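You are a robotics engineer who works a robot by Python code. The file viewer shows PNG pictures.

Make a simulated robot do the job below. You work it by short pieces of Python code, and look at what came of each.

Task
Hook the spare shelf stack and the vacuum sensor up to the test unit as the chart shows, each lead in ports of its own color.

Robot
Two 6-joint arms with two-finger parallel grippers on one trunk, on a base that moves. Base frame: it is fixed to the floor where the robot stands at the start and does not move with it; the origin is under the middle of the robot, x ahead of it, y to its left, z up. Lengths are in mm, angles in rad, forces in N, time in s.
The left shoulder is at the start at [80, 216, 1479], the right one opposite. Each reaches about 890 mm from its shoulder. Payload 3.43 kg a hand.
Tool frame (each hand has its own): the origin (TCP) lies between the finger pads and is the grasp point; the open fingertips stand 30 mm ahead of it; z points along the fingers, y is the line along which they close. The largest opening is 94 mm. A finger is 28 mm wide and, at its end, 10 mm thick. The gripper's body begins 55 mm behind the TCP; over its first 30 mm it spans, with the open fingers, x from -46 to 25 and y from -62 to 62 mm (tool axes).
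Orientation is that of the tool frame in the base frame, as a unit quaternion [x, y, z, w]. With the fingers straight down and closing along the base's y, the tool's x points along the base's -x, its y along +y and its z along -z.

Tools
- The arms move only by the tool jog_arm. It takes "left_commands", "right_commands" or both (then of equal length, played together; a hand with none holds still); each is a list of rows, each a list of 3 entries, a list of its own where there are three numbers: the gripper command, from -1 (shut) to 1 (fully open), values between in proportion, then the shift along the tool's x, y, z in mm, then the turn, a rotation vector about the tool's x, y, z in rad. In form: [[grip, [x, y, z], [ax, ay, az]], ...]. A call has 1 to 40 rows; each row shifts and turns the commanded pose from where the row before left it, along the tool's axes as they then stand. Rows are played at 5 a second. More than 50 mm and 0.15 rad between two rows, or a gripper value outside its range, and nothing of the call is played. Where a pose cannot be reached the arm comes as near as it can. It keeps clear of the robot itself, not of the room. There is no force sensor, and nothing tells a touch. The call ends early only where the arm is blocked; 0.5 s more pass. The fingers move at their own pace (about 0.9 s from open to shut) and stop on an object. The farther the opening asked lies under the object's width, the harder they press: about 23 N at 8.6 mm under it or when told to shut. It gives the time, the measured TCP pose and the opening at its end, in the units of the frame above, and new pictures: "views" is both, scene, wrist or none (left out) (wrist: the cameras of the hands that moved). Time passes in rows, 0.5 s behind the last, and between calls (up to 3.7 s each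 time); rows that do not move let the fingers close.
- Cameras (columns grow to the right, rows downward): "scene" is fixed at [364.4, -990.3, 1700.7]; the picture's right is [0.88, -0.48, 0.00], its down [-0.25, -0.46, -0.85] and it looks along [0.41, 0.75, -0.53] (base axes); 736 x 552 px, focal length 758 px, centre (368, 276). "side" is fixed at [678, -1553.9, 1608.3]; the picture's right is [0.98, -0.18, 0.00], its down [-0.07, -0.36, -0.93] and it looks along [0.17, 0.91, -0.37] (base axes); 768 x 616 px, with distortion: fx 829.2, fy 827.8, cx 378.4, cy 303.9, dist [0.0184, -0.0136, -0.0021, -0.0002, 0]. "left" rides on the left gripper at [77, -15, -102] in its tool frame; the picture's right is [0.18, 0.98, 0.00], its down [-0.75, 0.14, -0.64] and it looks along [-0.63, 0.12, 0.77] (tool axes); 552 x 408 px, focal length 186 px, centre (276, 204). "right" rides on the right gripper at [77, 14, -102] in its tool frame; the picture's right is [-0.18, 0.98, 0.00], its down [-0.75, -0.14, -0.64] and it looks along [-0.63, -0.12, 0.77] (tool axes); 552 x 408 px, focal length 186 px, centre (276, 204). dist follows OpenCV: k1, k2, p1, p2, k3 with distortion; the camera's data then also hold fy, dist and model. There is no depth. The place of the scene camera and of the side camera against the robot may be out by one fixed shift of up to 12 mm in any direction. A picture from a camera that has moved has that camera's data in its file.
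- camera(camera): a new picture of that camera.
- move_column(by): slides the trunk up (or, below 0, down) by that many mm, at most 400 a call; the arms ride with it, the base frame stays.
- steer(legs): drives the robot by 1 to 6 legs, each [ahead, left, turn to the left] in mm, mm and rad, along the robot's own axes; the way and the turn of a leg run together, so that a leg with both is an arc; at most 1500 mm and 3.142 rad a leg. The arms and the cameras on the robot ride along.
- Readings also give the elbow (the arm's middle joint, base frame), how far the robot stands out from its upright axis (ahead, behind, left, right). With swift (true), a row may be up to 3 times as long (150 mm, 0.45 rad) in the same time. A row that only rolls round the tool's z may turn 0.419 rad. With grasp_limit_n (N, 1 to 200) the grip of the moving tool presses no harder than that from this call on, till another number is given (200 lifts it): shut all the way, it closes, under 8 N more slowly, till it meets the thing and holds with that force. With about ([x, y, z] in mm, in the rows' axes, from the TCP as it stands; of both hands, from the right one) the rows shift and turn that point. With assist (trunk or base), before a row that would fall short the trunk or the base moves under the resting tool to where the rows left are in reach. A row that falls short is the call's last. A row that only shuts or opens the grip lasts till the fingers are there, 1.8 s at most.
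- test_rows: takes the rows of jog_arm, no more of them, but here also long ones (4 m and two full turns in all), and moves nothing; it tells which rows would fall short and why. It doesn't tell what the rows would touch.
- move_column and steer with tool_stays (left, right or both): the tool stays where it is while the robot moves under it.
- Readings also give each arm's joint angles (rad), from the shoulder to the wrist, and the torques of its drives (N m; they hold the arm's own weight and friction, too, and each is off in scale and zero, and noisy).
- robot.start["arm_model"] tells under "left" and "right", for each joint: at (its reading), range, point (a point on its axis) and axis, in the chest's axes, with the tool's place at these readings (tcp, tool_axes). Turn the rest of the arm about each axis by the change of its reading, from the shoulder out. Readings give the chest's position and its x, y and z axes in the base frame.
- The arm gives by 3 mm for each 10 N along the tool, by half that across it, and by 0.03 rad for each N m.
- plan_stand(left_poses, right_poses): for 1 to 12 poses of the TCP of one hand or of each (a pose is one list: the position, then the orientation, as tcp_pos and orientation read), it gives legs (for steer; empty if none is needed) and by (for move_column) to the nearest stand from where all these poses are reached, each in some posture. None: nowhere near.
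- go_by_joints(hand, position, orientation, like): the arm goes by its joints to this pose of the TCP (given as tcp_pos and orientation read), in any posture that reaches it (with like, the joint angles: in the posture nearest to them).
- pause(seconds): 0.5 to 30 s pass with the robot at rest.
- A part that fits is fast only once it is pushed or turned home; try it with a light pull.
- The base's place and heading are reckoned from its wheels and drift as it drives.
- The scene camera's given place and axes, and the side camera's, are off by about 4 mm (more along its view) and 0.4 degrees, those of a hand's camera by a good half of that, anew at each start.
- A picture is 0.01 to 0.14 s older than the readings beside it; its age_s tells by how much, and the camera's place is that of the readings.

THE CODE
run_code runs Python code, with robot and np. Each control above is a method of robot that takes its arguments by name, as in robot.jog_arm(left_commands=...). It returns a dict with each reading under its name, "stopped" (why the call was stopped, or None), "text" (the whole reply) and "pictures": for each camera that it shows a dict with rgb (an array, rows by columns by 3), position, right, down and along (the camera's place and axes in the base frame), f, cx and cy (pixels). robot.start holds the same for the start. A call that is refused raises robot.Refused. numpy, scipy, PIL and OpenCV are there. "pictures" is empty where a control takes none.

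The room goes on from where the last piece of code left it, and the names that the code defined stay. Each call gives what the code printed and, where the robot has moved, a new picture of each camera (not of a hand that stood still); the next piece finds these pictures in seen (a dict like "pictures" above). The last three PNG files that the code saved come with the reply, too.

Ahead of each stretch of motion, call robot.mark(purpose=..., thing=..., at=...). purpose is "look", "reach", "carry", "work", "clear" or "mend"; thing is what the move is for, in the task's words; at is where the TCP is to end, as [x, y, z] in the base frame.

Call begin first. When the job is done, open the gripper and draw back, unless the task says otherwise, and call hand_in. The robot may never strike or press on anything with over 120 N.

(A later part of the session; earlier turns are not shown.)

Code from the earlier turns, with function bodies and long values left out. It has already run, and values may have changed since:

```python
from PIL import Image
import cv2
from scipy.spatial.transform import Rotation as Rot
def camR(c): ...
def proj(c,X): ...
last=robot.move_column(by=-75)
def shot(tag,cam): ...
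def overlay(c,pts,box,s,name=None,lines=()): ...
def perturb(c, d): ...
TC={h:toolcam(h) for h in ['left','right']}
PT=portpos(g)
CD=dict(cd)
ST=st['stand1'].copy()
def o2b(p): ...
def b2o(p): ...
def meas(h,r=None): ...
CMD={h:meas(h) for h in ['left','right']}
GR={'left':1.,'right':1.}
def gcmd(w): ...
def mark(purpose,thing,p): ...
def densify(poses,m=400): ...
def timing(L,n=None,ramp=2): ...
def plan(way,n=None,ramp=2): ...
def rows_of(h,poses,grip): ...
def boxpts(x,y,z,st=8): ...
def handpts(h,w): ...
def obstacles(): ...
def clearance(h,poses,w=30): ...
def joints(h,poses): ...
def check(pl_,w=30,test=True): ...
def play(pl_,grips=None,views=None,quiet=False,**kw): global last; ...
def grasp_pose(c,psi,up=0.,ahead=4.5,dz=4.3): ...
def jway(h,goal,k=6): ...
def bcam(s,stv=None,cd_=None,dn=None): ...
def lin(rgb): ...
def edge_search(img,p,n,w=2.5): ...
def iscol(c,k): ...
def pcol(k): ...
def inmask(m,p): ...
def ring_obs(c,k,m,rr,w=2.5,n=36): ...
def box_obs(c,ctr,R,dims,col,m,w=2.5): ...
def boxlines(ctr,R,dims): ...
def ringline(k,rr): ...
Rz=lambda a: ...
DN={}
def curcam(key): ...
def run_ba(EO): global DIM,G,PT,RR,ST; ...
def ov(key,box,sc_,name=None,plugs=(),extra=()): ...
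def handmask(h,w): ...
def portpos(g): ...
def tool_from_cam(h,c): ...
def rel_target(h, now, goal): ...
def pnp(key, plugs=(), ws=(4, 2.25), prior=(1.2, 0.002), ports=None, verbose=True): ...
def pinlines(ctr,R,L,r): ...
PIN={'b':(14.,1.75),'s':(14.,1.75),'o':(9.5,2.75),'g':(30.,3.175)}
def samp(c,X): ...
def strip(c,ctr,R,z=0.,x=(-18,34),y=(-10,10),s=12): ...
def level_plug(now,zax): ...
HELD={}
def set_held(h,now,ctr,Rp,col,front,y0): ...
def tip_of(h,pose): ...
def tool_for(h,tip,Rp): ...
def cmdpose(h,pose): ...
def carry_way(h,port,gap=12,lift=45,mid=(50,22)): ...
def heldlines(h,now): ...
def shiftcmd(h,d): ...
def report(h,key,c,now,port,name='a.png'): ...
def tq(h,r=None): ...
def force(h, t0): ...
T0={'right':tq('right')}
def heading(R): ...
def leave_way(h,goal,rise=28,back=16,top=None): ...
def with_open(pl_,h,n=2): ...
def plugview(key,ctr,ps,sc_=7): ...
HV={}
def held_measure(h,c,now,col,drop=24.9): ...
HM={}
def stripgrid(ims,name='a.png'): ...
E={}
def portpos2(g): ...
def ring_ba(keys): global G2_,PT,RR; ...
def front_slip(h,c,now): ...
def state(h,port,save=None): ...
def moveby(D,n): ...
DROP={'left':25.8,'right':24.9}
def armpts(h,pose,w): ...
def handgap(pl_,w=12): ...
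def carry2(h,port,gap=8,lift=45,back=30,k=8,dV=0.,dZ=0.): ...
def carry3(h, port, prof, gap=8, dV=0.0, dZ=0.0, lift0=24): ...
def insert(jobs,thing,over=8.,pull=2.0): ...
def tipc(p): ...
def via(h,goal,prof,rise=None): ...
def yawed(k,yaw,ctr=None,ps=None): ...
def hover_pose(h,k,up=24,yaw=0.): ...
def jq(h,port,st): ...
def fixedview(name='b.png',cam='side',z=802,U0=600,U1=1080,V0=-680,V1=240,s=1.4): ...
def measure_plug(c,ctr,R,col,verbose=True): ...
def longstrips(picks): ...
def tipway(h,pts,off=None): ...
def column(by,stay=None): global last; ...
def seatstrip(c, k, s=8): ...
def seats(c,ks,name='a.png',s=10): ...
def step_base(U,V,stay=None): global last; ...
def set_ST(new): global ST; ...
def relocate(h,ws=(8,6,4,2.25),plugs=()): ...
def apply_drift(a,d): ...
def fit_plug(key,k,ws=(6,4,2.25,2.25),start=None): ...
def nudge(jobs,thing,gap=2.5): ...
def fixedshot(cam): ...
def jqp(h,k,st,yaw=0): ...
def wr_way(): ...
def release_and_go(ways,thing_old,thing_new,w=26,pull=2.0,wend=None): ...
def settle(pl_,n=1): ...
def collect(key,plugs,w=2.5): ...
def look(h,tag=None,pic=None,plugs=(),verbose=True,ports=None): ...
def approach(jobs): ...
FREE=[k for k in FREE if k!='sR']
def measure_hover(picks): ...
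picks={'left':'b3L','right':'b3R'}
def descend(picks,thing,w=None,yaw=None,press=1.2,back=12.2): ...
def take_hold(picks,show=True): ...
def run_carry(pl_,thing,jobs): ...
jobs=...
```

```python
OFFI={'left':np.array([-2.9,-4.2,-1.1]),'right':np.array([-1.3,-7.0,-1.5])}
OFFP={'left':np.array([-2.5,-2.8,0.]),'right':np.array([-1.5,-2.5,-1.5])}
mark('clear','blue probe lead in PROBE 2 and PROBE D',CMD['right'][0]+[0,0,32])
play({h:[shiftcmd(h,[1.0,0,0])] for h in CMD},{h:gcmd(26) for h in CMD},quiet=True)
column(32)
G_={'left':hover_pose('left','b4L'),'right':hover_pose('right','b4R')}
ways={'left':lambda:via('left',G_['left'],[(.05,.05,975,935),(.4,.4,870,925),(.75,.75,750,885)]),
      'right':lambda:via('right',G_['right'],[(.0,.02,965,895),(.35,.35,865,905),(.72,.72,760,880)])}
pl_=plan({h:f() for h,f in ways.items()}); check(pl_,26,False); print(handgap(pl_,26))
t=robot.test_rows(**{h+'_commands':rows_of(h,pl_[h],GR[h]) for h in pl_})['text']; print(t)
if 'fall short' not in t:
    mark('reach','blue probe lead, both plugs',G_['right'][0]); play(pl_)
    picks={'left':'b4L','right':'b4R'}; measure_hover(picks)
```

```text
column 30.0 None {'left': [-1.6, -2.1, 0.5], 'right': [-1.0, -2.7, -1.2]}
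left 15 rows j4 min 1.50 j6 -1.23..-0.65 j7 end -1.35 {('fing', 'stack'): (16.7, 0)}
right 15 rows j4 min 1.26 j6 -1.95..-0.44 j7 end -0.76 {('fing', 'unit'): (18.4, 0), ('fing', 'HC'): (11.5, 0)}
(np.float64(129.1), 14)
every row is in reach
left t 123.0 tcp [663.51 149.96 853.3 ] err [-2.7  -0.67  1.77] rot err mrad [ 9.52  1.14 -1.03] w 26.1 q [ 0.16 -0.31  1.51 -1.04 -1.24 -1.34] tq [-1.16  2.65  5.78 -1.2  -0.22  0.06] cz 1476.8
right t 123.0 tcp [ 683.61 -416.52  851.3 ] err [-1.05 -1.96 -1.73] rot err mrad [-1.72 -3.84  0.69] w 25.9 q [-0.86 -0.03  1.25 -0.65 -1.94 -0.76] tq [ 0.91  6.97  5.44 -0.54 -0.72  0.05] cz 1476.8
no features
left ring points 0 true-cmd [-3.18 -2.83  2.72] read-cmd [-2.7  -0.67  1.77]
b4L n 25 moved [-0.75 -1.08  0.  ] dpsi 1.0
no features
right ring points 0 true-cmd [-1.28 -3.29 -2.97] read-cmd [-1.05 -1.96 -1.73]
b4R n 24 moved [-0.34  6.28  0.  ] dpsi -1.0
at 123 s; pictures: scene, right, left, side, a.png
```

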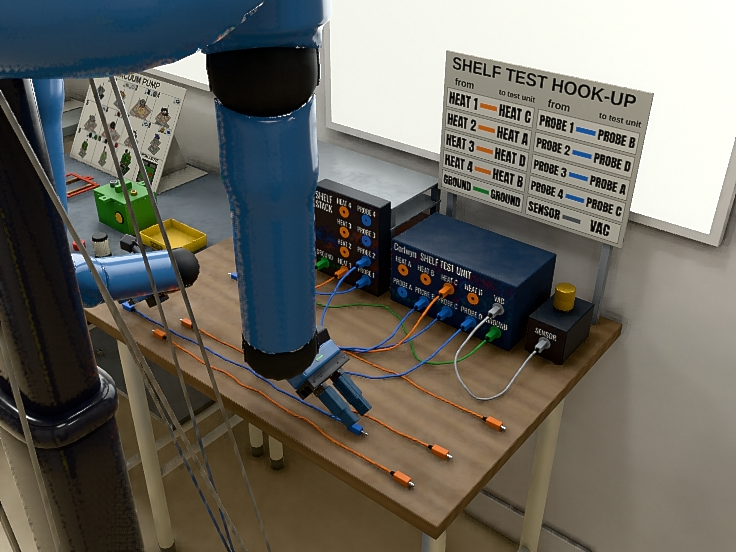

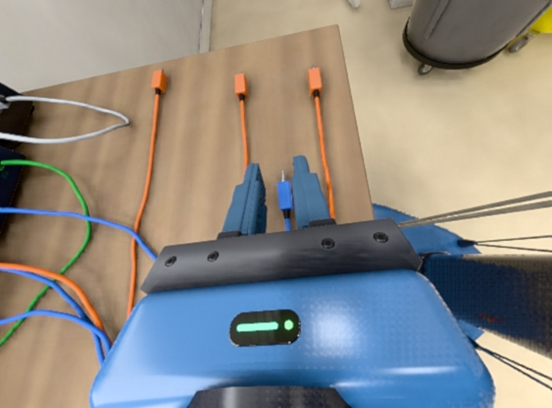

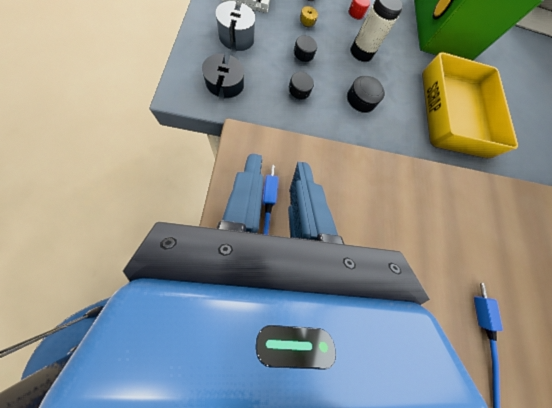

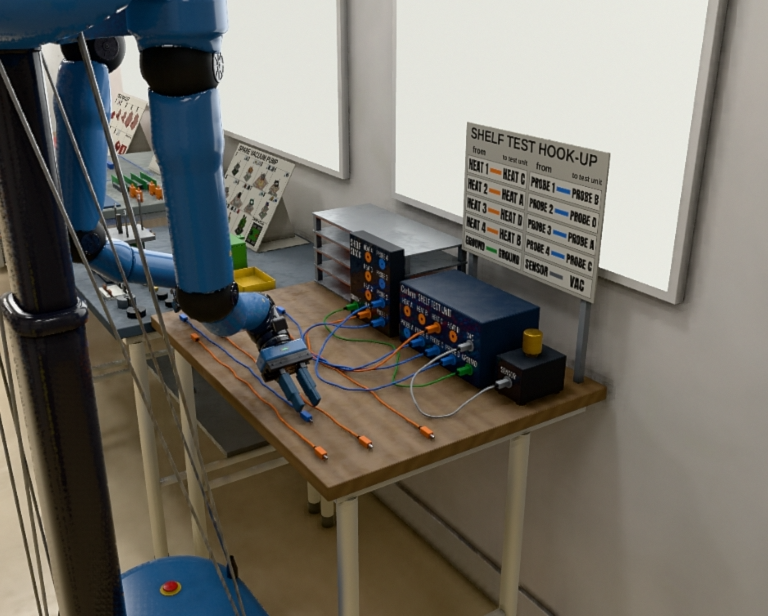

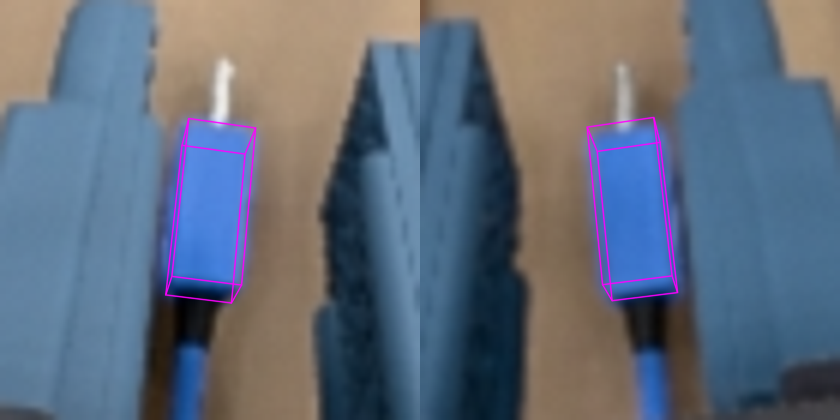

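```python
descend(picks,'blue probe lead, both plugs')
if take_hold(picks):
    t0=tip_of('left',CMD['left'])[0]+OFFI['left']
    wl=tipway('left',[(t0[0],t0[1]-2,830,90),(730,140,885,70),(820,60,925,45),(900,-15,940,25),(960,-65,938,13)])
    wr_=carry3('right','PA',[(.25,.25,735,865),(.5,.5,800,890),(.75,.75,875,895),(.97,.98,955,868),(1,1,1005,839)],gap=7)
    pl_=settle(plan({'left':wl,'right':wr_}))
    jobs={'right':'PA'}; print(handgap(pl_))
    if handgap(pl_)[0]>25: run_carry(pl_,'blue probe lead to PROBE A',jobs)
```

```text
left front 13.0 move [  0.34  -1.23 -26.4 ]
right front 12.1 move [ -0.18   8.19 -23.71]
left 5 rows j4 min 1.38 j6 -1.23..-1.20 j7 end -1.27 {('fing', 'table'): (-0.5, 3)}
right 5 rows j4 min 1.10 j6 -1.93..-1.89 j7 end -0.69 {('fing', 'table'): (3.8, 3)}
left t 124.8 tcp [661.15 147.36 828.1 ] err [-5.39 -2.04  2.97] rot err mrad [9.66 3.75 0.06] w 11.0 q [ 0.15 -0.27  1.4  -1.05 -1.21 -1.26] tq [-1.63  3.49  4.63 -0.58  0.53  0.16] cz 1476.7
right t 124.8 tcp [ 684.31 -407.63  830.5 ] err [-0.16 -1.26  1.18] rot err mrad [-1.98 -2.71 -0.04] w 11.3 q [-0.87  0.03  1.1  -0.61 -1.89 -0.68] tq [-0.24  6.29  3.94  0.67  0.18  0.03] cz 1476.7
no features
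left ring points 0 z 828.44 read z 828.1 tilt 55.07 drop 25.8
pin y [-0.7 -0.6 -0.5 -0.4 -0.6 -0.6 -0.5 -0.6 -0.5] front 14.40
no features
right ring points 0 z 827.46 read z 830.5 tilt 54.94 drop 24.9
pin y [1.3 1.3 1.1 1.  1.  0.8 0.8 0.8 0.8] front 14.70
hold ok False
at 125 s; pictures: scene, right, left, side, a.png
```

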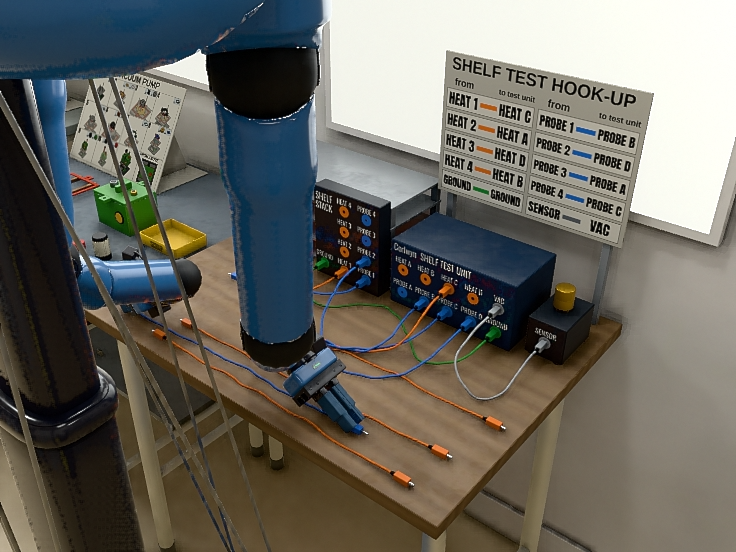

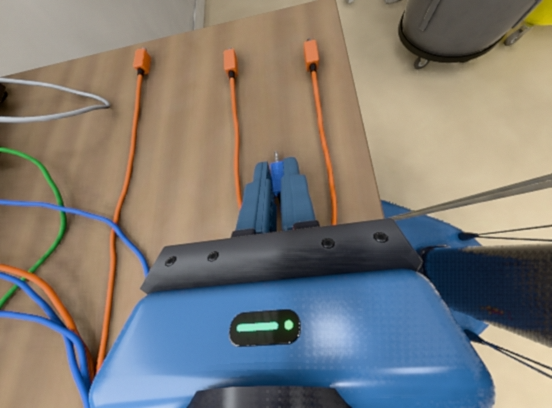

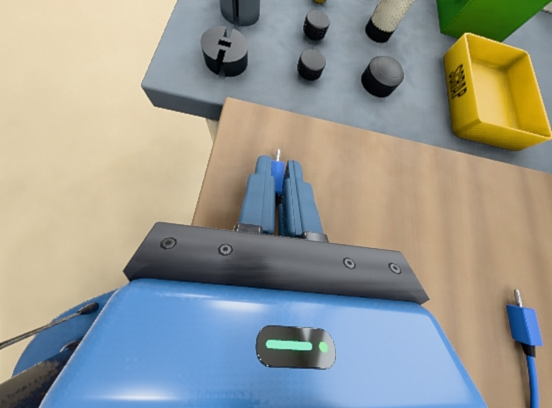

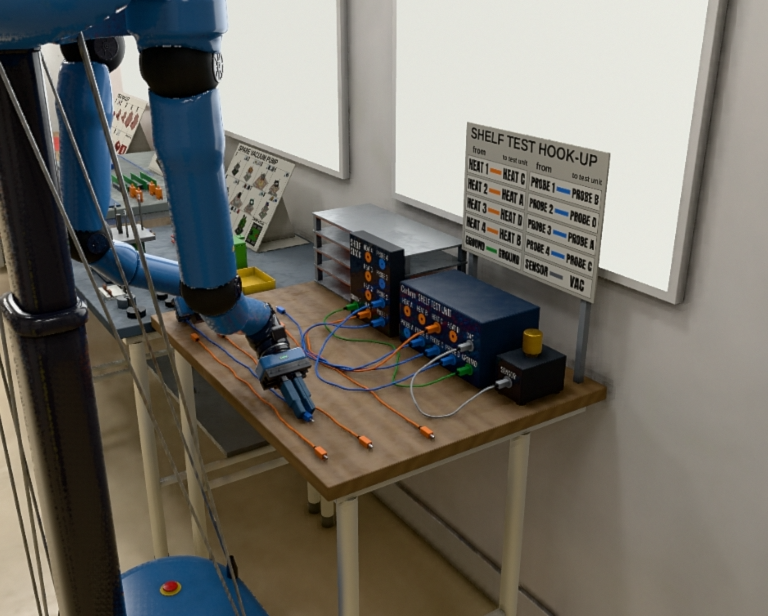

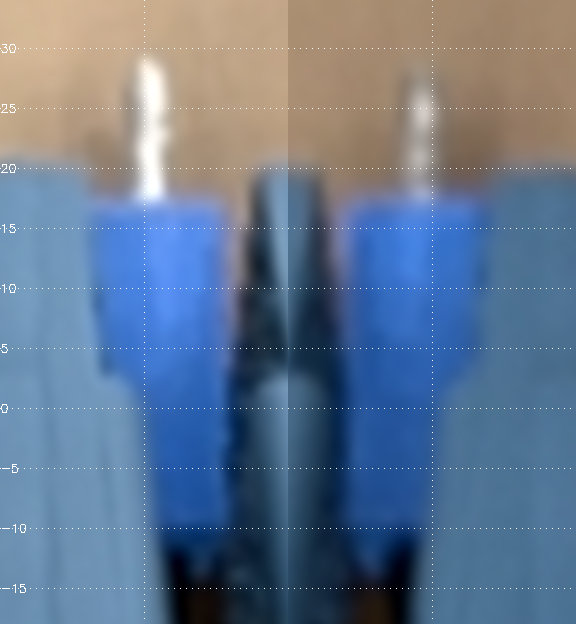

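```python
t0=tip_of('left',CMD['left'])[0]+OFFI['left']
wl=tipway('left',[(t0[0],t0[1]-2,830,90),(730,140,885,70),(820,60,925,45),(900,-15,940,25),(960,-65,938,13)])
wr_=carry3('right','PA',[(.25,.25,735,865),(.5,.5,800,890),(.75,.75,875,895),(.97,.98,955,868),(1,1,1005,839)],gap=7)
pl_=settle(plan({'left':wl,'right':wr_}))
jobs={'right':'PA'}; g_=handgap(pl_); print(g_)
if g_[0]>25: run_carry(pl_,'blue probe lead to PROBE A',jobs)
```

```text
(np.float64(65.5), 10)
left 17 rows j4 min 1.44 j6 -1.22..-0.74 j7 end -2.51 {('fing', 'table'): (12.6, 0)}
right 17 rows j4 min 0.92 j6 -1.96..-0.56 j7 end -1.81 {('fing', 'table'): (20.1, 0)}
hand gap (np.float64(65.5), 10)
every row is in reach
left t 128.6 tcp [910.67 -73.84 965.9 ] err [-1.95 -1.91  1.  ] rot err mrad [ 8.43 -1.56  2.72] w 11.0 q [-0.22 -0.19  1.78 -0.53 -0.74 -2.48] tq [-1.29  5.72  7.43 -0.62  0.85  0.14] cz 1476.6
right t 128.6 tcp [ 974.45 -264.35  859.4 ] err [-3.71 -2.31 -1.45] rot err mrad [ 4.89 -3.95 -0.32] w 11.2 q [-0.57  0.24  0.94 -1.05 -0.56 -1.8 ] tq [ 0.09 14.22  6.55 -0.45  0.15  0.1 ] cz 1476.6
right PA tip-port [-8.67  1.65 -0.03] true-cmd [-3.16 -5.45 -1.94] rot [ 7. -8. -1.] rings H2/33 P2/21 P3/36 PA/29 HA/36 PB/16 HB/35 PC/15 HC/25 HD/11 own ring residual px [-0.04 -0.01]
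at 129 s; pictures: scene, right, left, side, b.png
```

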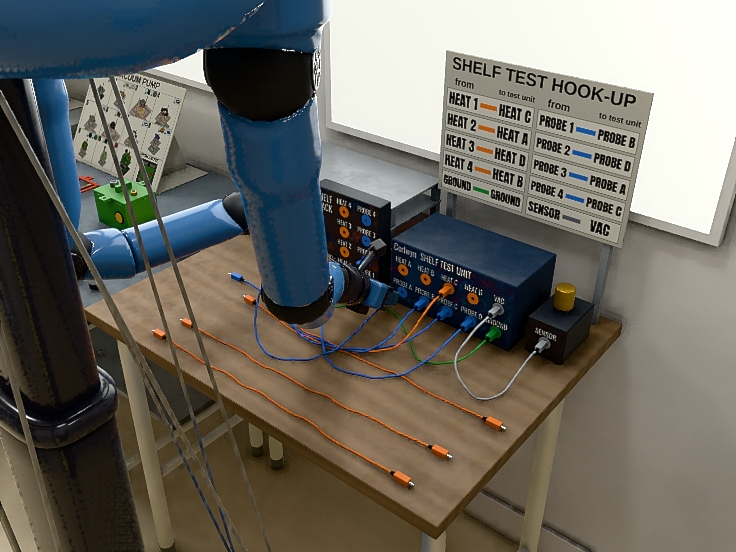

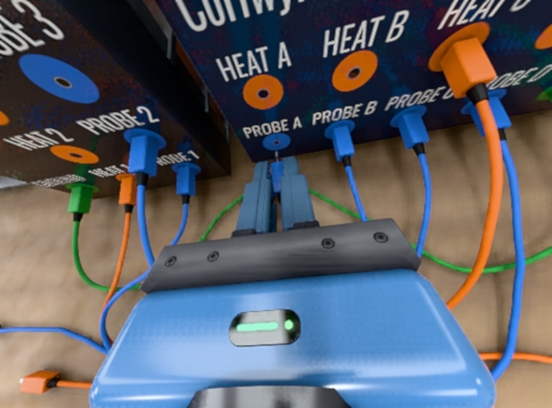

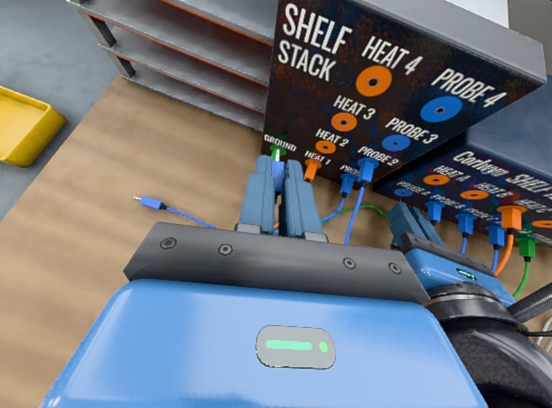

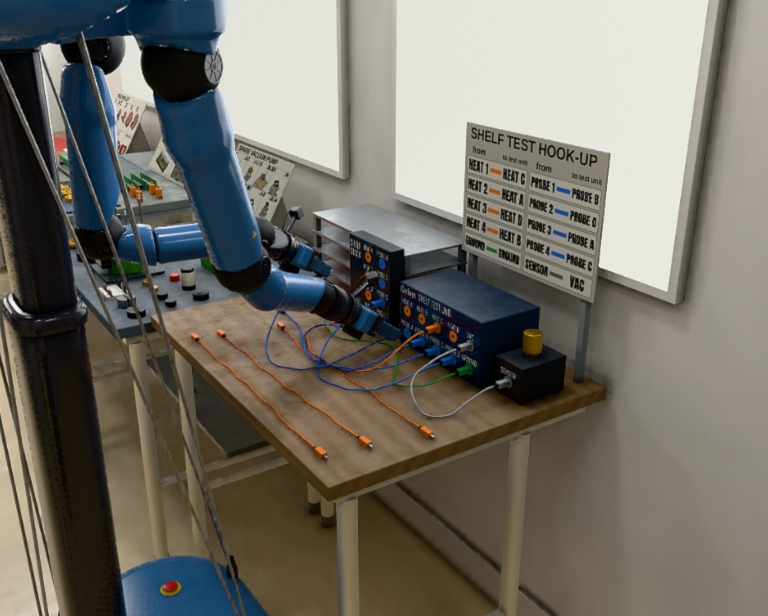

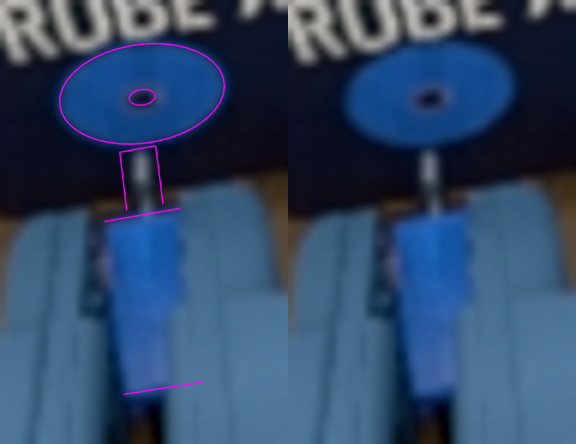

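```python
E['right']=E['right']+[0,0.3,0]
ok=insert(jobs,'blue probe lead into PROBE A')
if ok:
    gr=hover_pose('right','o2R',up=45)
    mark('clear','blue probe lead in PROBE A',CMD['right'][0]+[-16,0,28])
    play({'right':[shiftcmd('right',[1.0,0,0])]},{'right':gcmd(26)},quiet=True)
    wr_=via('right',gr,[(.02,.02,985,905),(.3,.45,935,930),(.7,.85,880,905)],rise=[-8,0,24])
    pr=plan({'right':wr_}); n=len(pr['right'])
    pl2=plan({'left':tipway('left',[(985,-150,936,3),(1005,-176,930,0),(*(PT['P3']-[7,0,0]),0)])},n=n-5)
    pl_=settle({'right':pr['right'],'left':[CMD['left']]*5+pl2['left']}); g_=handgap(pl_,26); print(g_); check(pl_,26,False)
    if g_[0]>25:
        jobs={'left':'P3'}; run_carry(pl_,'blue probe lead to PROBE 3',jobs)
```

```text
entered?
  right PA tip-port [4.78 0.18 0.24]  true-cmd [-3.92 -4.96 -1.78]  F [ 7.  0. -5.] rear -14.4
pressed
  right PA tip-port [13.88  0.22  0.09]  true-cmd [-11.02  -4.94  -1.29]  F [20. -0. -5.] rear -14.6
pulled
  right PA tip-port [13.88  0.21  0.17]  true-cmd [-1.06 -4.93 -1.56]  F [ 9.  1. -6.] rear -14.6
OK
(np.float64(63.9), 0)
right 18 rows j4 min 0.95 j6 -1.56..-0.56 j7 end -1.21 {('fing', 'stack'): (24.0, 0), ('fing', 'unit'): (7.5, 0), ('fing', 'PA'): (4.1, 0)}
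left 18 rows j4 min 1.55 j6 -0.74..-0.67 j7 end -2.59 {('fing', 'stack'): (23.4, 17)}
right 18 rows j4 min 0.95 j6 -1.56..-0.56 j7 end -1.21 {('fing', 'unit'): (7.5, 0), ('fing', 'PA'): (4.1, 0)}
left 18 rows j4 min 1.55 j6 -0.74..-0.67 j7 end -2.59 {('fing', 'stack'): (23.4, 17)}
hand gap (np.float64(63.9), 0)
every row is in reach
right t 137.2 tcp [ 844.82 -583.31  872.7 ] err [-0.77 -0.65 -1.33] rot err mrad [ 4.36 -2.89  2.71] w 26.2 q [-0.17  0.13  1.13 -0.93 -1.55 -1.21] tq [ 0.49 11.59  5.52 -0.89 -0.3   0.13] cz 1476.3
left t 137.2 tcp [ 968.59 -174.51  955.3 ] err [-2.2  -1.53 -0.35] rot err mrad [ 8.4   2.07 -1.13] w 11.0 q [-0.37  0.    1.56 -0.46 -0.68 -2.58] tq [-1.37  8.86  7.16 -0.46  0.95  0.08] cz 1476.3
left P3 tip-port [-7.13  0.09  1.15] true-cmd [-2.96 -4.22  0.2 ] rot [10.  3. -3.] rings H2/29 H3/33 P3/29 H4/35 P4/35 HA/30 HB/28 own ring residual px [-0.01  0.02]
at 137 s; pictures: scene, right, left, side, a.png, b.png
```

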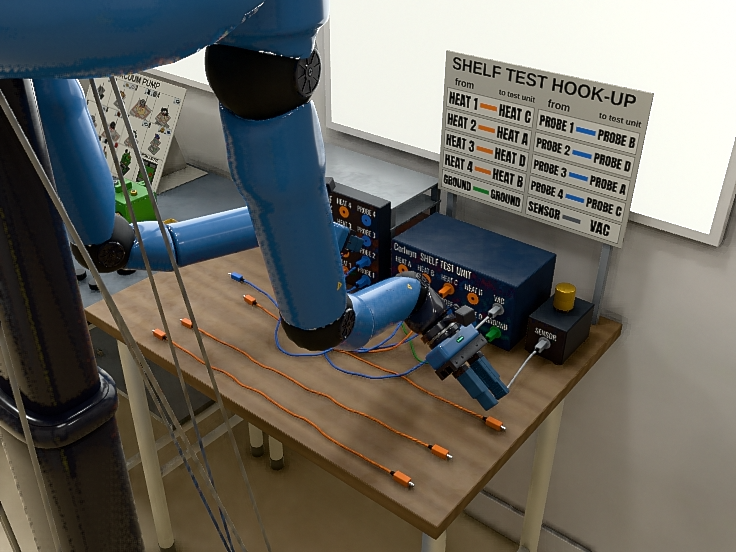

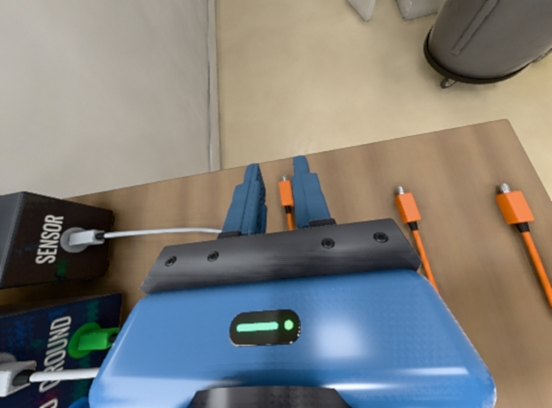

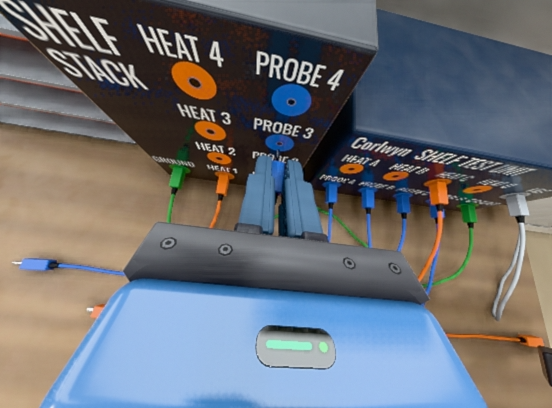

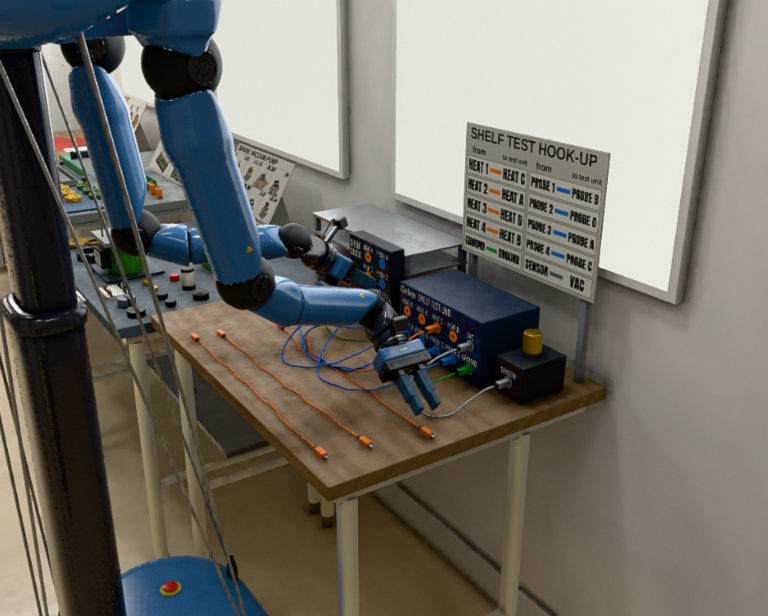

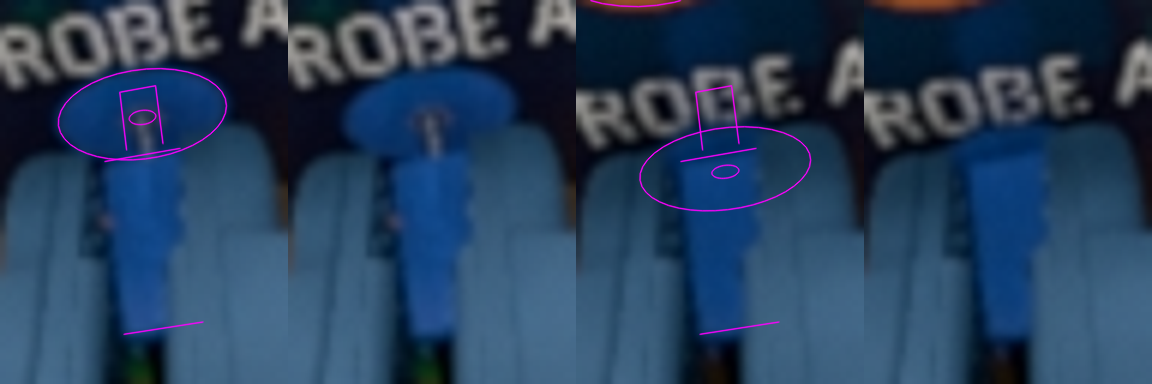

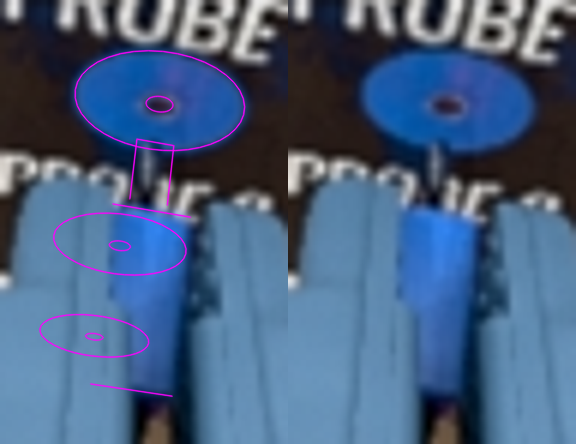

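```python
ok=insert(jobs,'blue probe lead into PROBE 3')
if ok:
    Image.open('a.png').save('b.png')
    gl=hover_pose('left','b1L',up=24+42)
    release_and_go({'left':lambda:via('left',gl,[(.05,.05,985,965),(.4,.4,950,955),(.75,.75,915,915)],rise=[-8,0,22])},'blue probe lead in PROBE 3','loose plug of the blue lead in PROBE C')
    column(-42,'right')
    picks={'left':'b1L'}; measure_hover(picks)
```

```text
entered?
  left P3 tip-port [ 4.09 -0.38 -0.07]  true-cmd [-4.32 -4.58  0.22]  F [ 4.  0. -1.] rear -13.4
pressed
  left P3 tip-port [13.95 -0.31 -0.18]  true-cmd [-10.76  -4.5    0.51]  F [17.  1. -3.] rear -13.7
pulled
  left P3 tip-port [13.9  -0.27 -0.09]  true-cmd [-0.98 -4.39  0.17]  F [ 4.  1. -3.] rear -13.7
OK
left 16 rows j4 min 0.91 j6 -1.54..-0.71 j7 end -1.20 {('fing', 'stack'): (7.2, 0), ('fing', 'P3'): (5.7, 0)}
left t 144.3 tcp [891.09  61.86 895.7 ] err [-2.46 -0.6   2.17] rot err mrad [ 7.93 -1.86 -2.38] w 25.9 q [-0.14  0.32  0.93 -0.94 -1.55 -1.2 ] tq [-1.36 11.5   5.69 -1.23 -0.49  0.05] cz 1476.1
column -38.5 None {'left': [-4.4, -0.5, 2.2], 'right': [0.2, -0.5, -1.1]}
no features
left ring points 0 true-cmd [-3.71 -1.24  2.53] read-cmd [-4.35 -0.48  2.17]
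b1L n 24 moved [-1.58  4.44  0.  ] dpsi -1.6
at 146 s; pictures: scene, left, side, b.png, a.png
```

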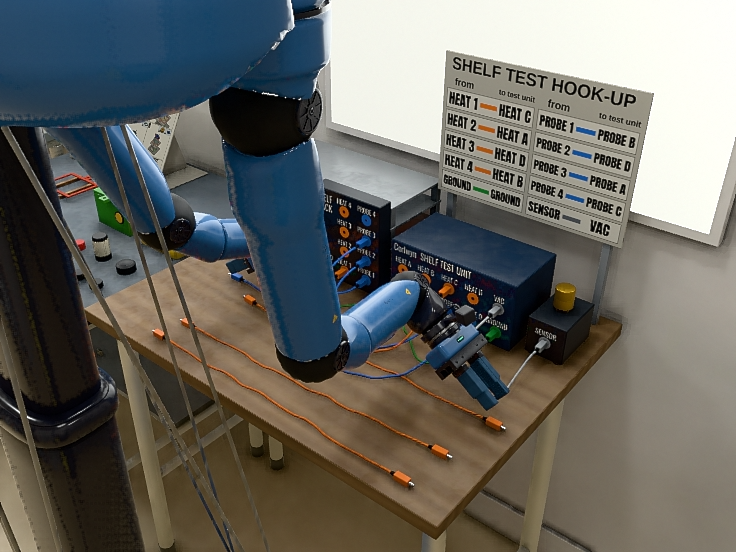

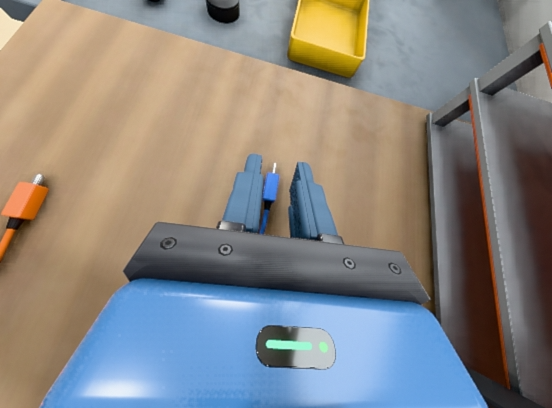

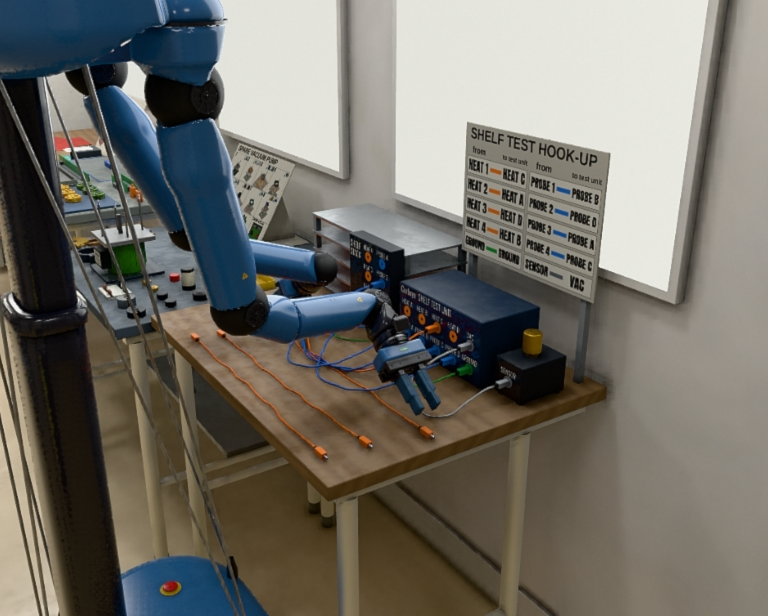

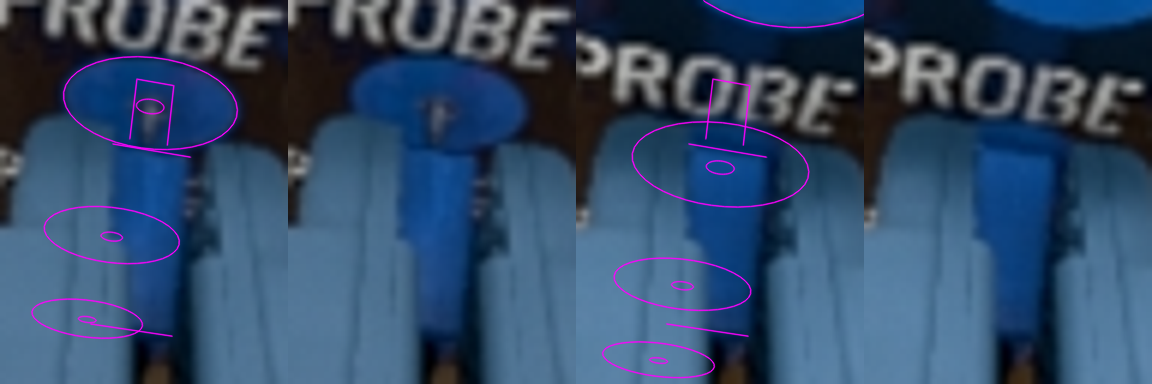

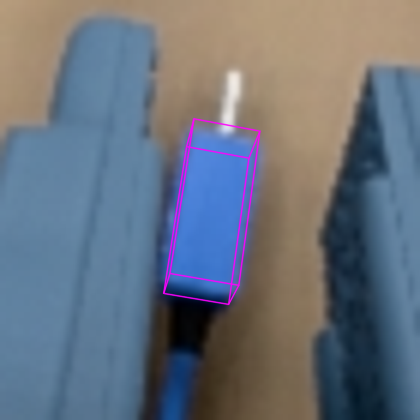

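```python
def take_hold(picks,show=True):
    ims=[]; ok=True
    for h,k in picks.items():
        key,c,now=look(h,verbose=False); nf=sum(len(o[1]) for o in collect(key,[]))
        drop=DROP[h] if nf<90 else max(DROP[h],now[0][2]-802.9)
        print(h,'ring points',nf,'z',now[0][2].round(2),'read z',meas(h)[0][2],'tilt',np.degrees(np.arccos(-now[1][2,2])).round(2),'drop',round(drop,2))
        ctr,Rp,o,ed=held_measure(h,c,now,k[0],drop); HM[h]=(now,ctr,Rp,o,ed,key); ims.append(strip(c,ctr,Rp,y=(-12,12)))
        y0=0.85*np.median(o[-6:,1] if k[0]!='o' else o[:4,1]); set_held(h,now,ctr,Rp,k[0],ed['front'],y0)
        ok&=bool(11.7<ed['front']<17.5 and abs(y0)<1.6 and 10<last[h+'_width']<12 and (meas(h)[0][2]+now[0][2])/2<829.8)
        if k in FREE: FREE.remove(k)
    if show: stripgrid(ims)
    print('hold ok',ok); return ok
descend(picks,'loose plug of the blue lead in PROBE C',press=0.8)
if take_hold(picks):
    t0=tip_of('left',CMD['left'])[0]+OFFI['left']; a0=np.degrees(heading(CMD['left'][1]))
    OFFI['left']=np.array([-2.9,-4.3,0.])
    pl_=settle(plan({'left':tipway('left',[(t0[0],t0[1]-10,835,a0-1),(900,45,905,66),(920,-45,960,40),(950,-140,985,12),(995,-176,980,0),(*(PT['P4']-[7,0,0]),0)])}))
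    jobs={'left':'P4'}; run_carry(pl_,'blue probe lead to PROBE 4',jobs)
```

```text
left front 11.5 move [ -0.92   1.13 -26.11]
left 5 rows j4 min 0.75 j6 -1.49..-1.44 j7 end -1.12 {('fing', 'table'): (-0.2, 3)}
left t 147.2 tcp [889.39  63.52 828.3 ] err [-3.24 -0.07  2.87] rot err mrad [ 9.38 -0.02  3.43] w 11.2 q [-0.13  0.36  0.78 -0.95 -1.46 -1.12] tq [-1.61 10.84  4.59 -0.63  0.01  0.15] cz 1437.1
no features
left ring points 0 z 828.96 read z 828.3 tilt 55.1 drop 25.8
pin y [-0.8 -0.9 -1.  -1.  -0.9 -0.9 -0.9 -0.8 -0.8] front 14.10
hold ok True
left 17 rows j4 min 0.86 j6 -1.55..-0.92 j7 end -2.74 {('fing', 'table'): (15.3, 0), ('fing', 'stack'): (23.1, 16)}
hand gap (np.float64(136.7), 13)
every row is in reach
left t 151.0 tcp [ 965.6  -174.16 1003.4 ] err [-5.48 -1.57  0.72] rot err mrad [ 0.5  -0.34 -0.39] w 11.1 q [-0.36 -0.01  1.83 -0.35 -0.92 -2.73] tq [-1.61  8.55  7.58 -0.58  0.98  0.14] cz 1437.9
left P4 tip-port [-9.27  1.32  0.87] true-cmd [-5.22 -2.9   0.75] rot [ 1. -2. -2.] rings H3/29 H4/32 P4/30 own ring residual px [-0.    0.01]
at 151 s; pictures: scene, left, side, a.png, b.png
```

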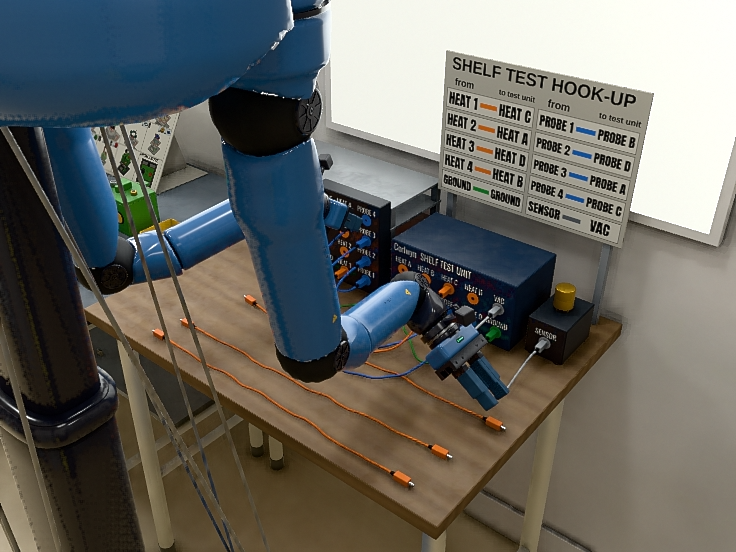

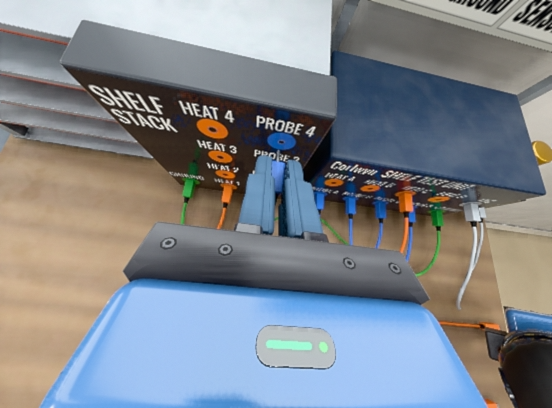

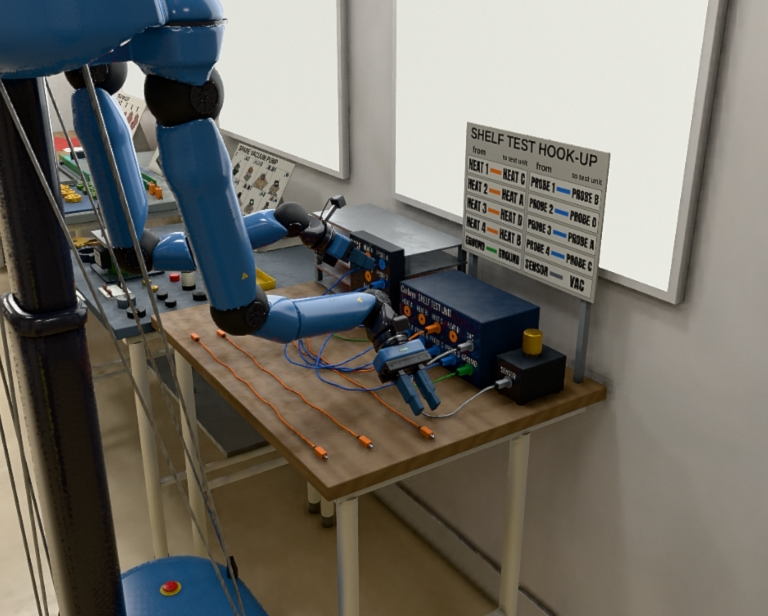

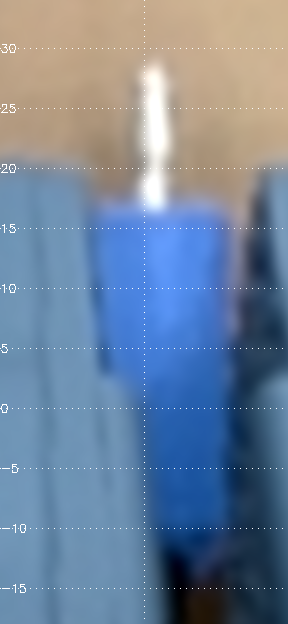

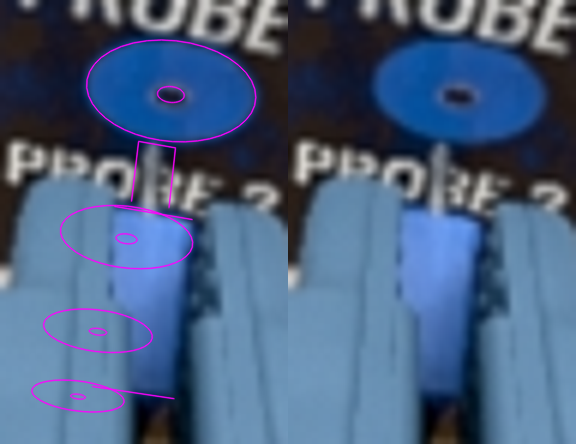

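```python
handmask0=handmask
def handmask(h,w):
    m=handmask0(h,w)
    if h in HELD and w<13:
        c=perturb(TC[h],CD[h]); L,r=PIN[HELD[h]['col']]; m2=np.zeros_like(m)
        for B in (boxpts((-L-30,-L),(-6,6),(-6,6),99),boxpts((-L,0),(-r,r),(-r,r),99)):
            cv2.fillConvexPoly(m2,cv2.convexHull((proj(c,HELD[h]['tip']+B@HELD[h]['R'].T)-.5).round().astype(np.int32)),1)
        m=m|cv2.dilate(m2,np.ones((3,3),np.uint8))
    return m
def state(h,port,save=None):
    key,c,now=look(h,verbose=False); tip,Rt=tip_of(h,now); e=tip-PT[port]
    F=force(h,T0[h]) if h in T0 else np.zeros(3)
    print('  %s %s tip-port %s  true-cmd %s read-cmd %s F %s ring points %d'%(h,port,e,now[0]-CMD[h][0],(meas(h)[0]-CMD[h][0]).round(1),F.round(0),sum(len(o[1]) for o in collect(key,[]))))
    p=proj(c,tip-Rt[:,0]*(PIN[HELD[h]['col']][0]+2))[0].astype(int); box=(p[0]-24,p[1]-30,p[0]+24,p[1]+34)
    return e,now[0]-CMD[h][0],np.hstack([ov(key,box,6,None,[],heldlines(h,now)),overlay(c,{},box,6)])
ok=insert(jobs,'blue probe lead into PROBE 4')
```

```text
entered?
  left P4 tip-port [ 5.51 -0.53  0.28]  true-cmd [-5.16 -3.66  1.14] read-cmd [-4.8 -1.  -0.2] F [ 6. -1. -0.] ring points 70
pressed
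  left P4 tip-port [13.96 -0.48  0.06]  true-cmd [-12.98  -3.71   1.37] read-cmd [-13.6  -0.8   1.1] F [18. -1. -0.] ring points 54
pulled
  left P4 tip-port [13.69 -0.59  0.45]  true-cmd [-3.44 -3.73  1.33] read-cmd [-3.9 -0.9  0.7] F [ 4. -2.  0.] ring points 59
OK
at 154 s; pictures: scene, left, side, a.png
```

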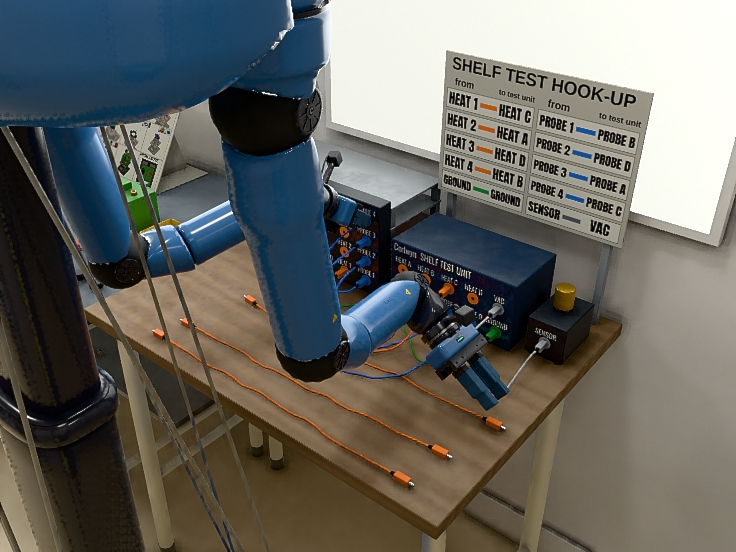

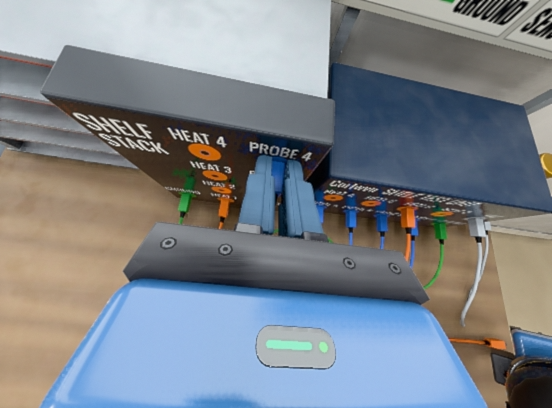

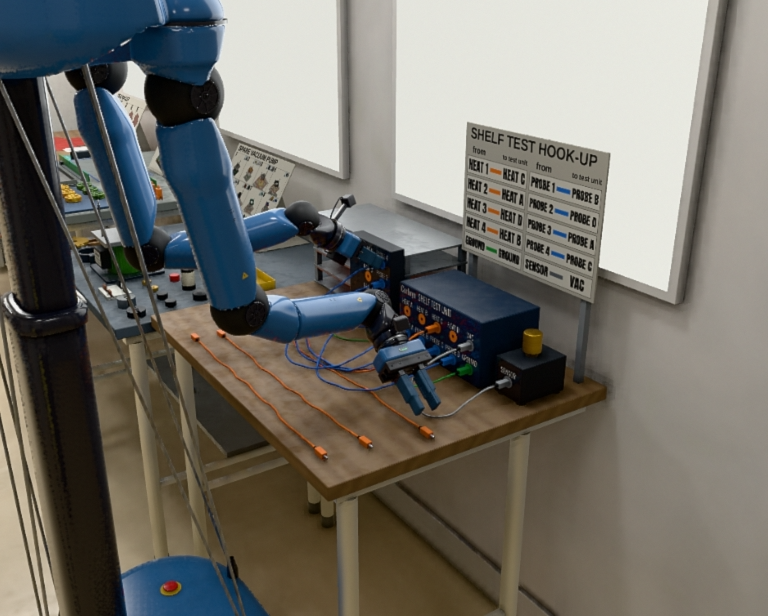

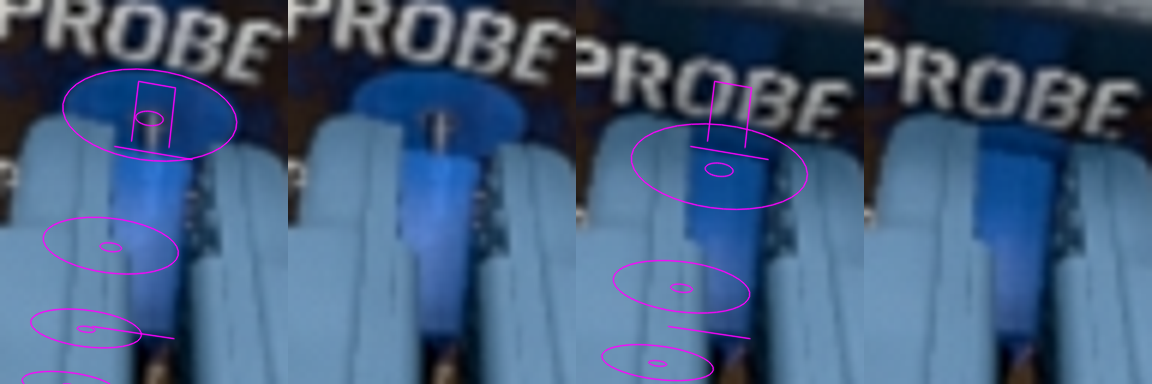

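```python
OFFP={'left':np.array([-3.0,-2.0,1.5]),'right':np.array([-1.2,-1.5,-1.5])}
gl=hover_pose('left','o2L'); gr=hover_pose('right','o2R')
ways={'right':lambda:[gr],'left':lambda:via('left',gl,[(.06,.05,985,1005),(.45,.3,935,985),(.82,.7,868,900)],rise=[-8,0,20])}
pl_=plan({h:f() for h,f in ways.items()}); print(handgap(pl_,26))
release_and_go(ways,'blue probe lead in PROBE 4','orange heat lead, both plugs')
picks={'left':'o2L','right':'o2R'}; measure_hover(picks)
```

```text
(np.float64(120.2), 14)
right 15 rows j4 min 1.23 j6 -1.64..-1.60 j7 end -1.27 {}
left 15 rows j4 min 1.11 j6 -1.68..-0.96 j7 end -1.16 {('fing', 'stack'): (5.3, 0), ('fing', 'P4'): (5.6, 0), ('fing', 'table'): (24.6, 14)}
right t 159.1 tcp [ 845.22 -585.53  851.9 ] err [-0.08 -1.86 -1.13] rot err mrad [ 5.84 -1.91  2.19] w 26.2 q [-0.16  0.11  1.22 -0.93 -1.58 -1.26] tq [ 1.11 10.66  5.92 -0.97 -0.2   0.12] cz 1436.8
left t 159.1 tcp [845.99 -28.51 850.  ] err [-0.98 -1.33 -0.03] rot err mrad [ 2.82 -2.89  2.17] w 25.9 q [-0.38  0.19  1.11 -0.89 -1.68 -1.15] tq [-1.75  9.7   5.18 -1.44 -0.55  0.12] cz 1436.8
left ring points 47 true-cmd [-0.28 -4.32  1.15] read-cmd [-0.98 -1.33 -0.03]
o2L n 34 moved [-0.3  -3.73  0.  ] dpsi -4.4
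right ring points 35 true-cmd [-0.06 -4.15 -2.51] read-cmd [-0.08 -1.86 -1.13]
o2R n 38 moved [ 0.19 -0.81  0.  ] dpsi -0.1
at 159 s; pictures: scene, right, left, side, a.png
```

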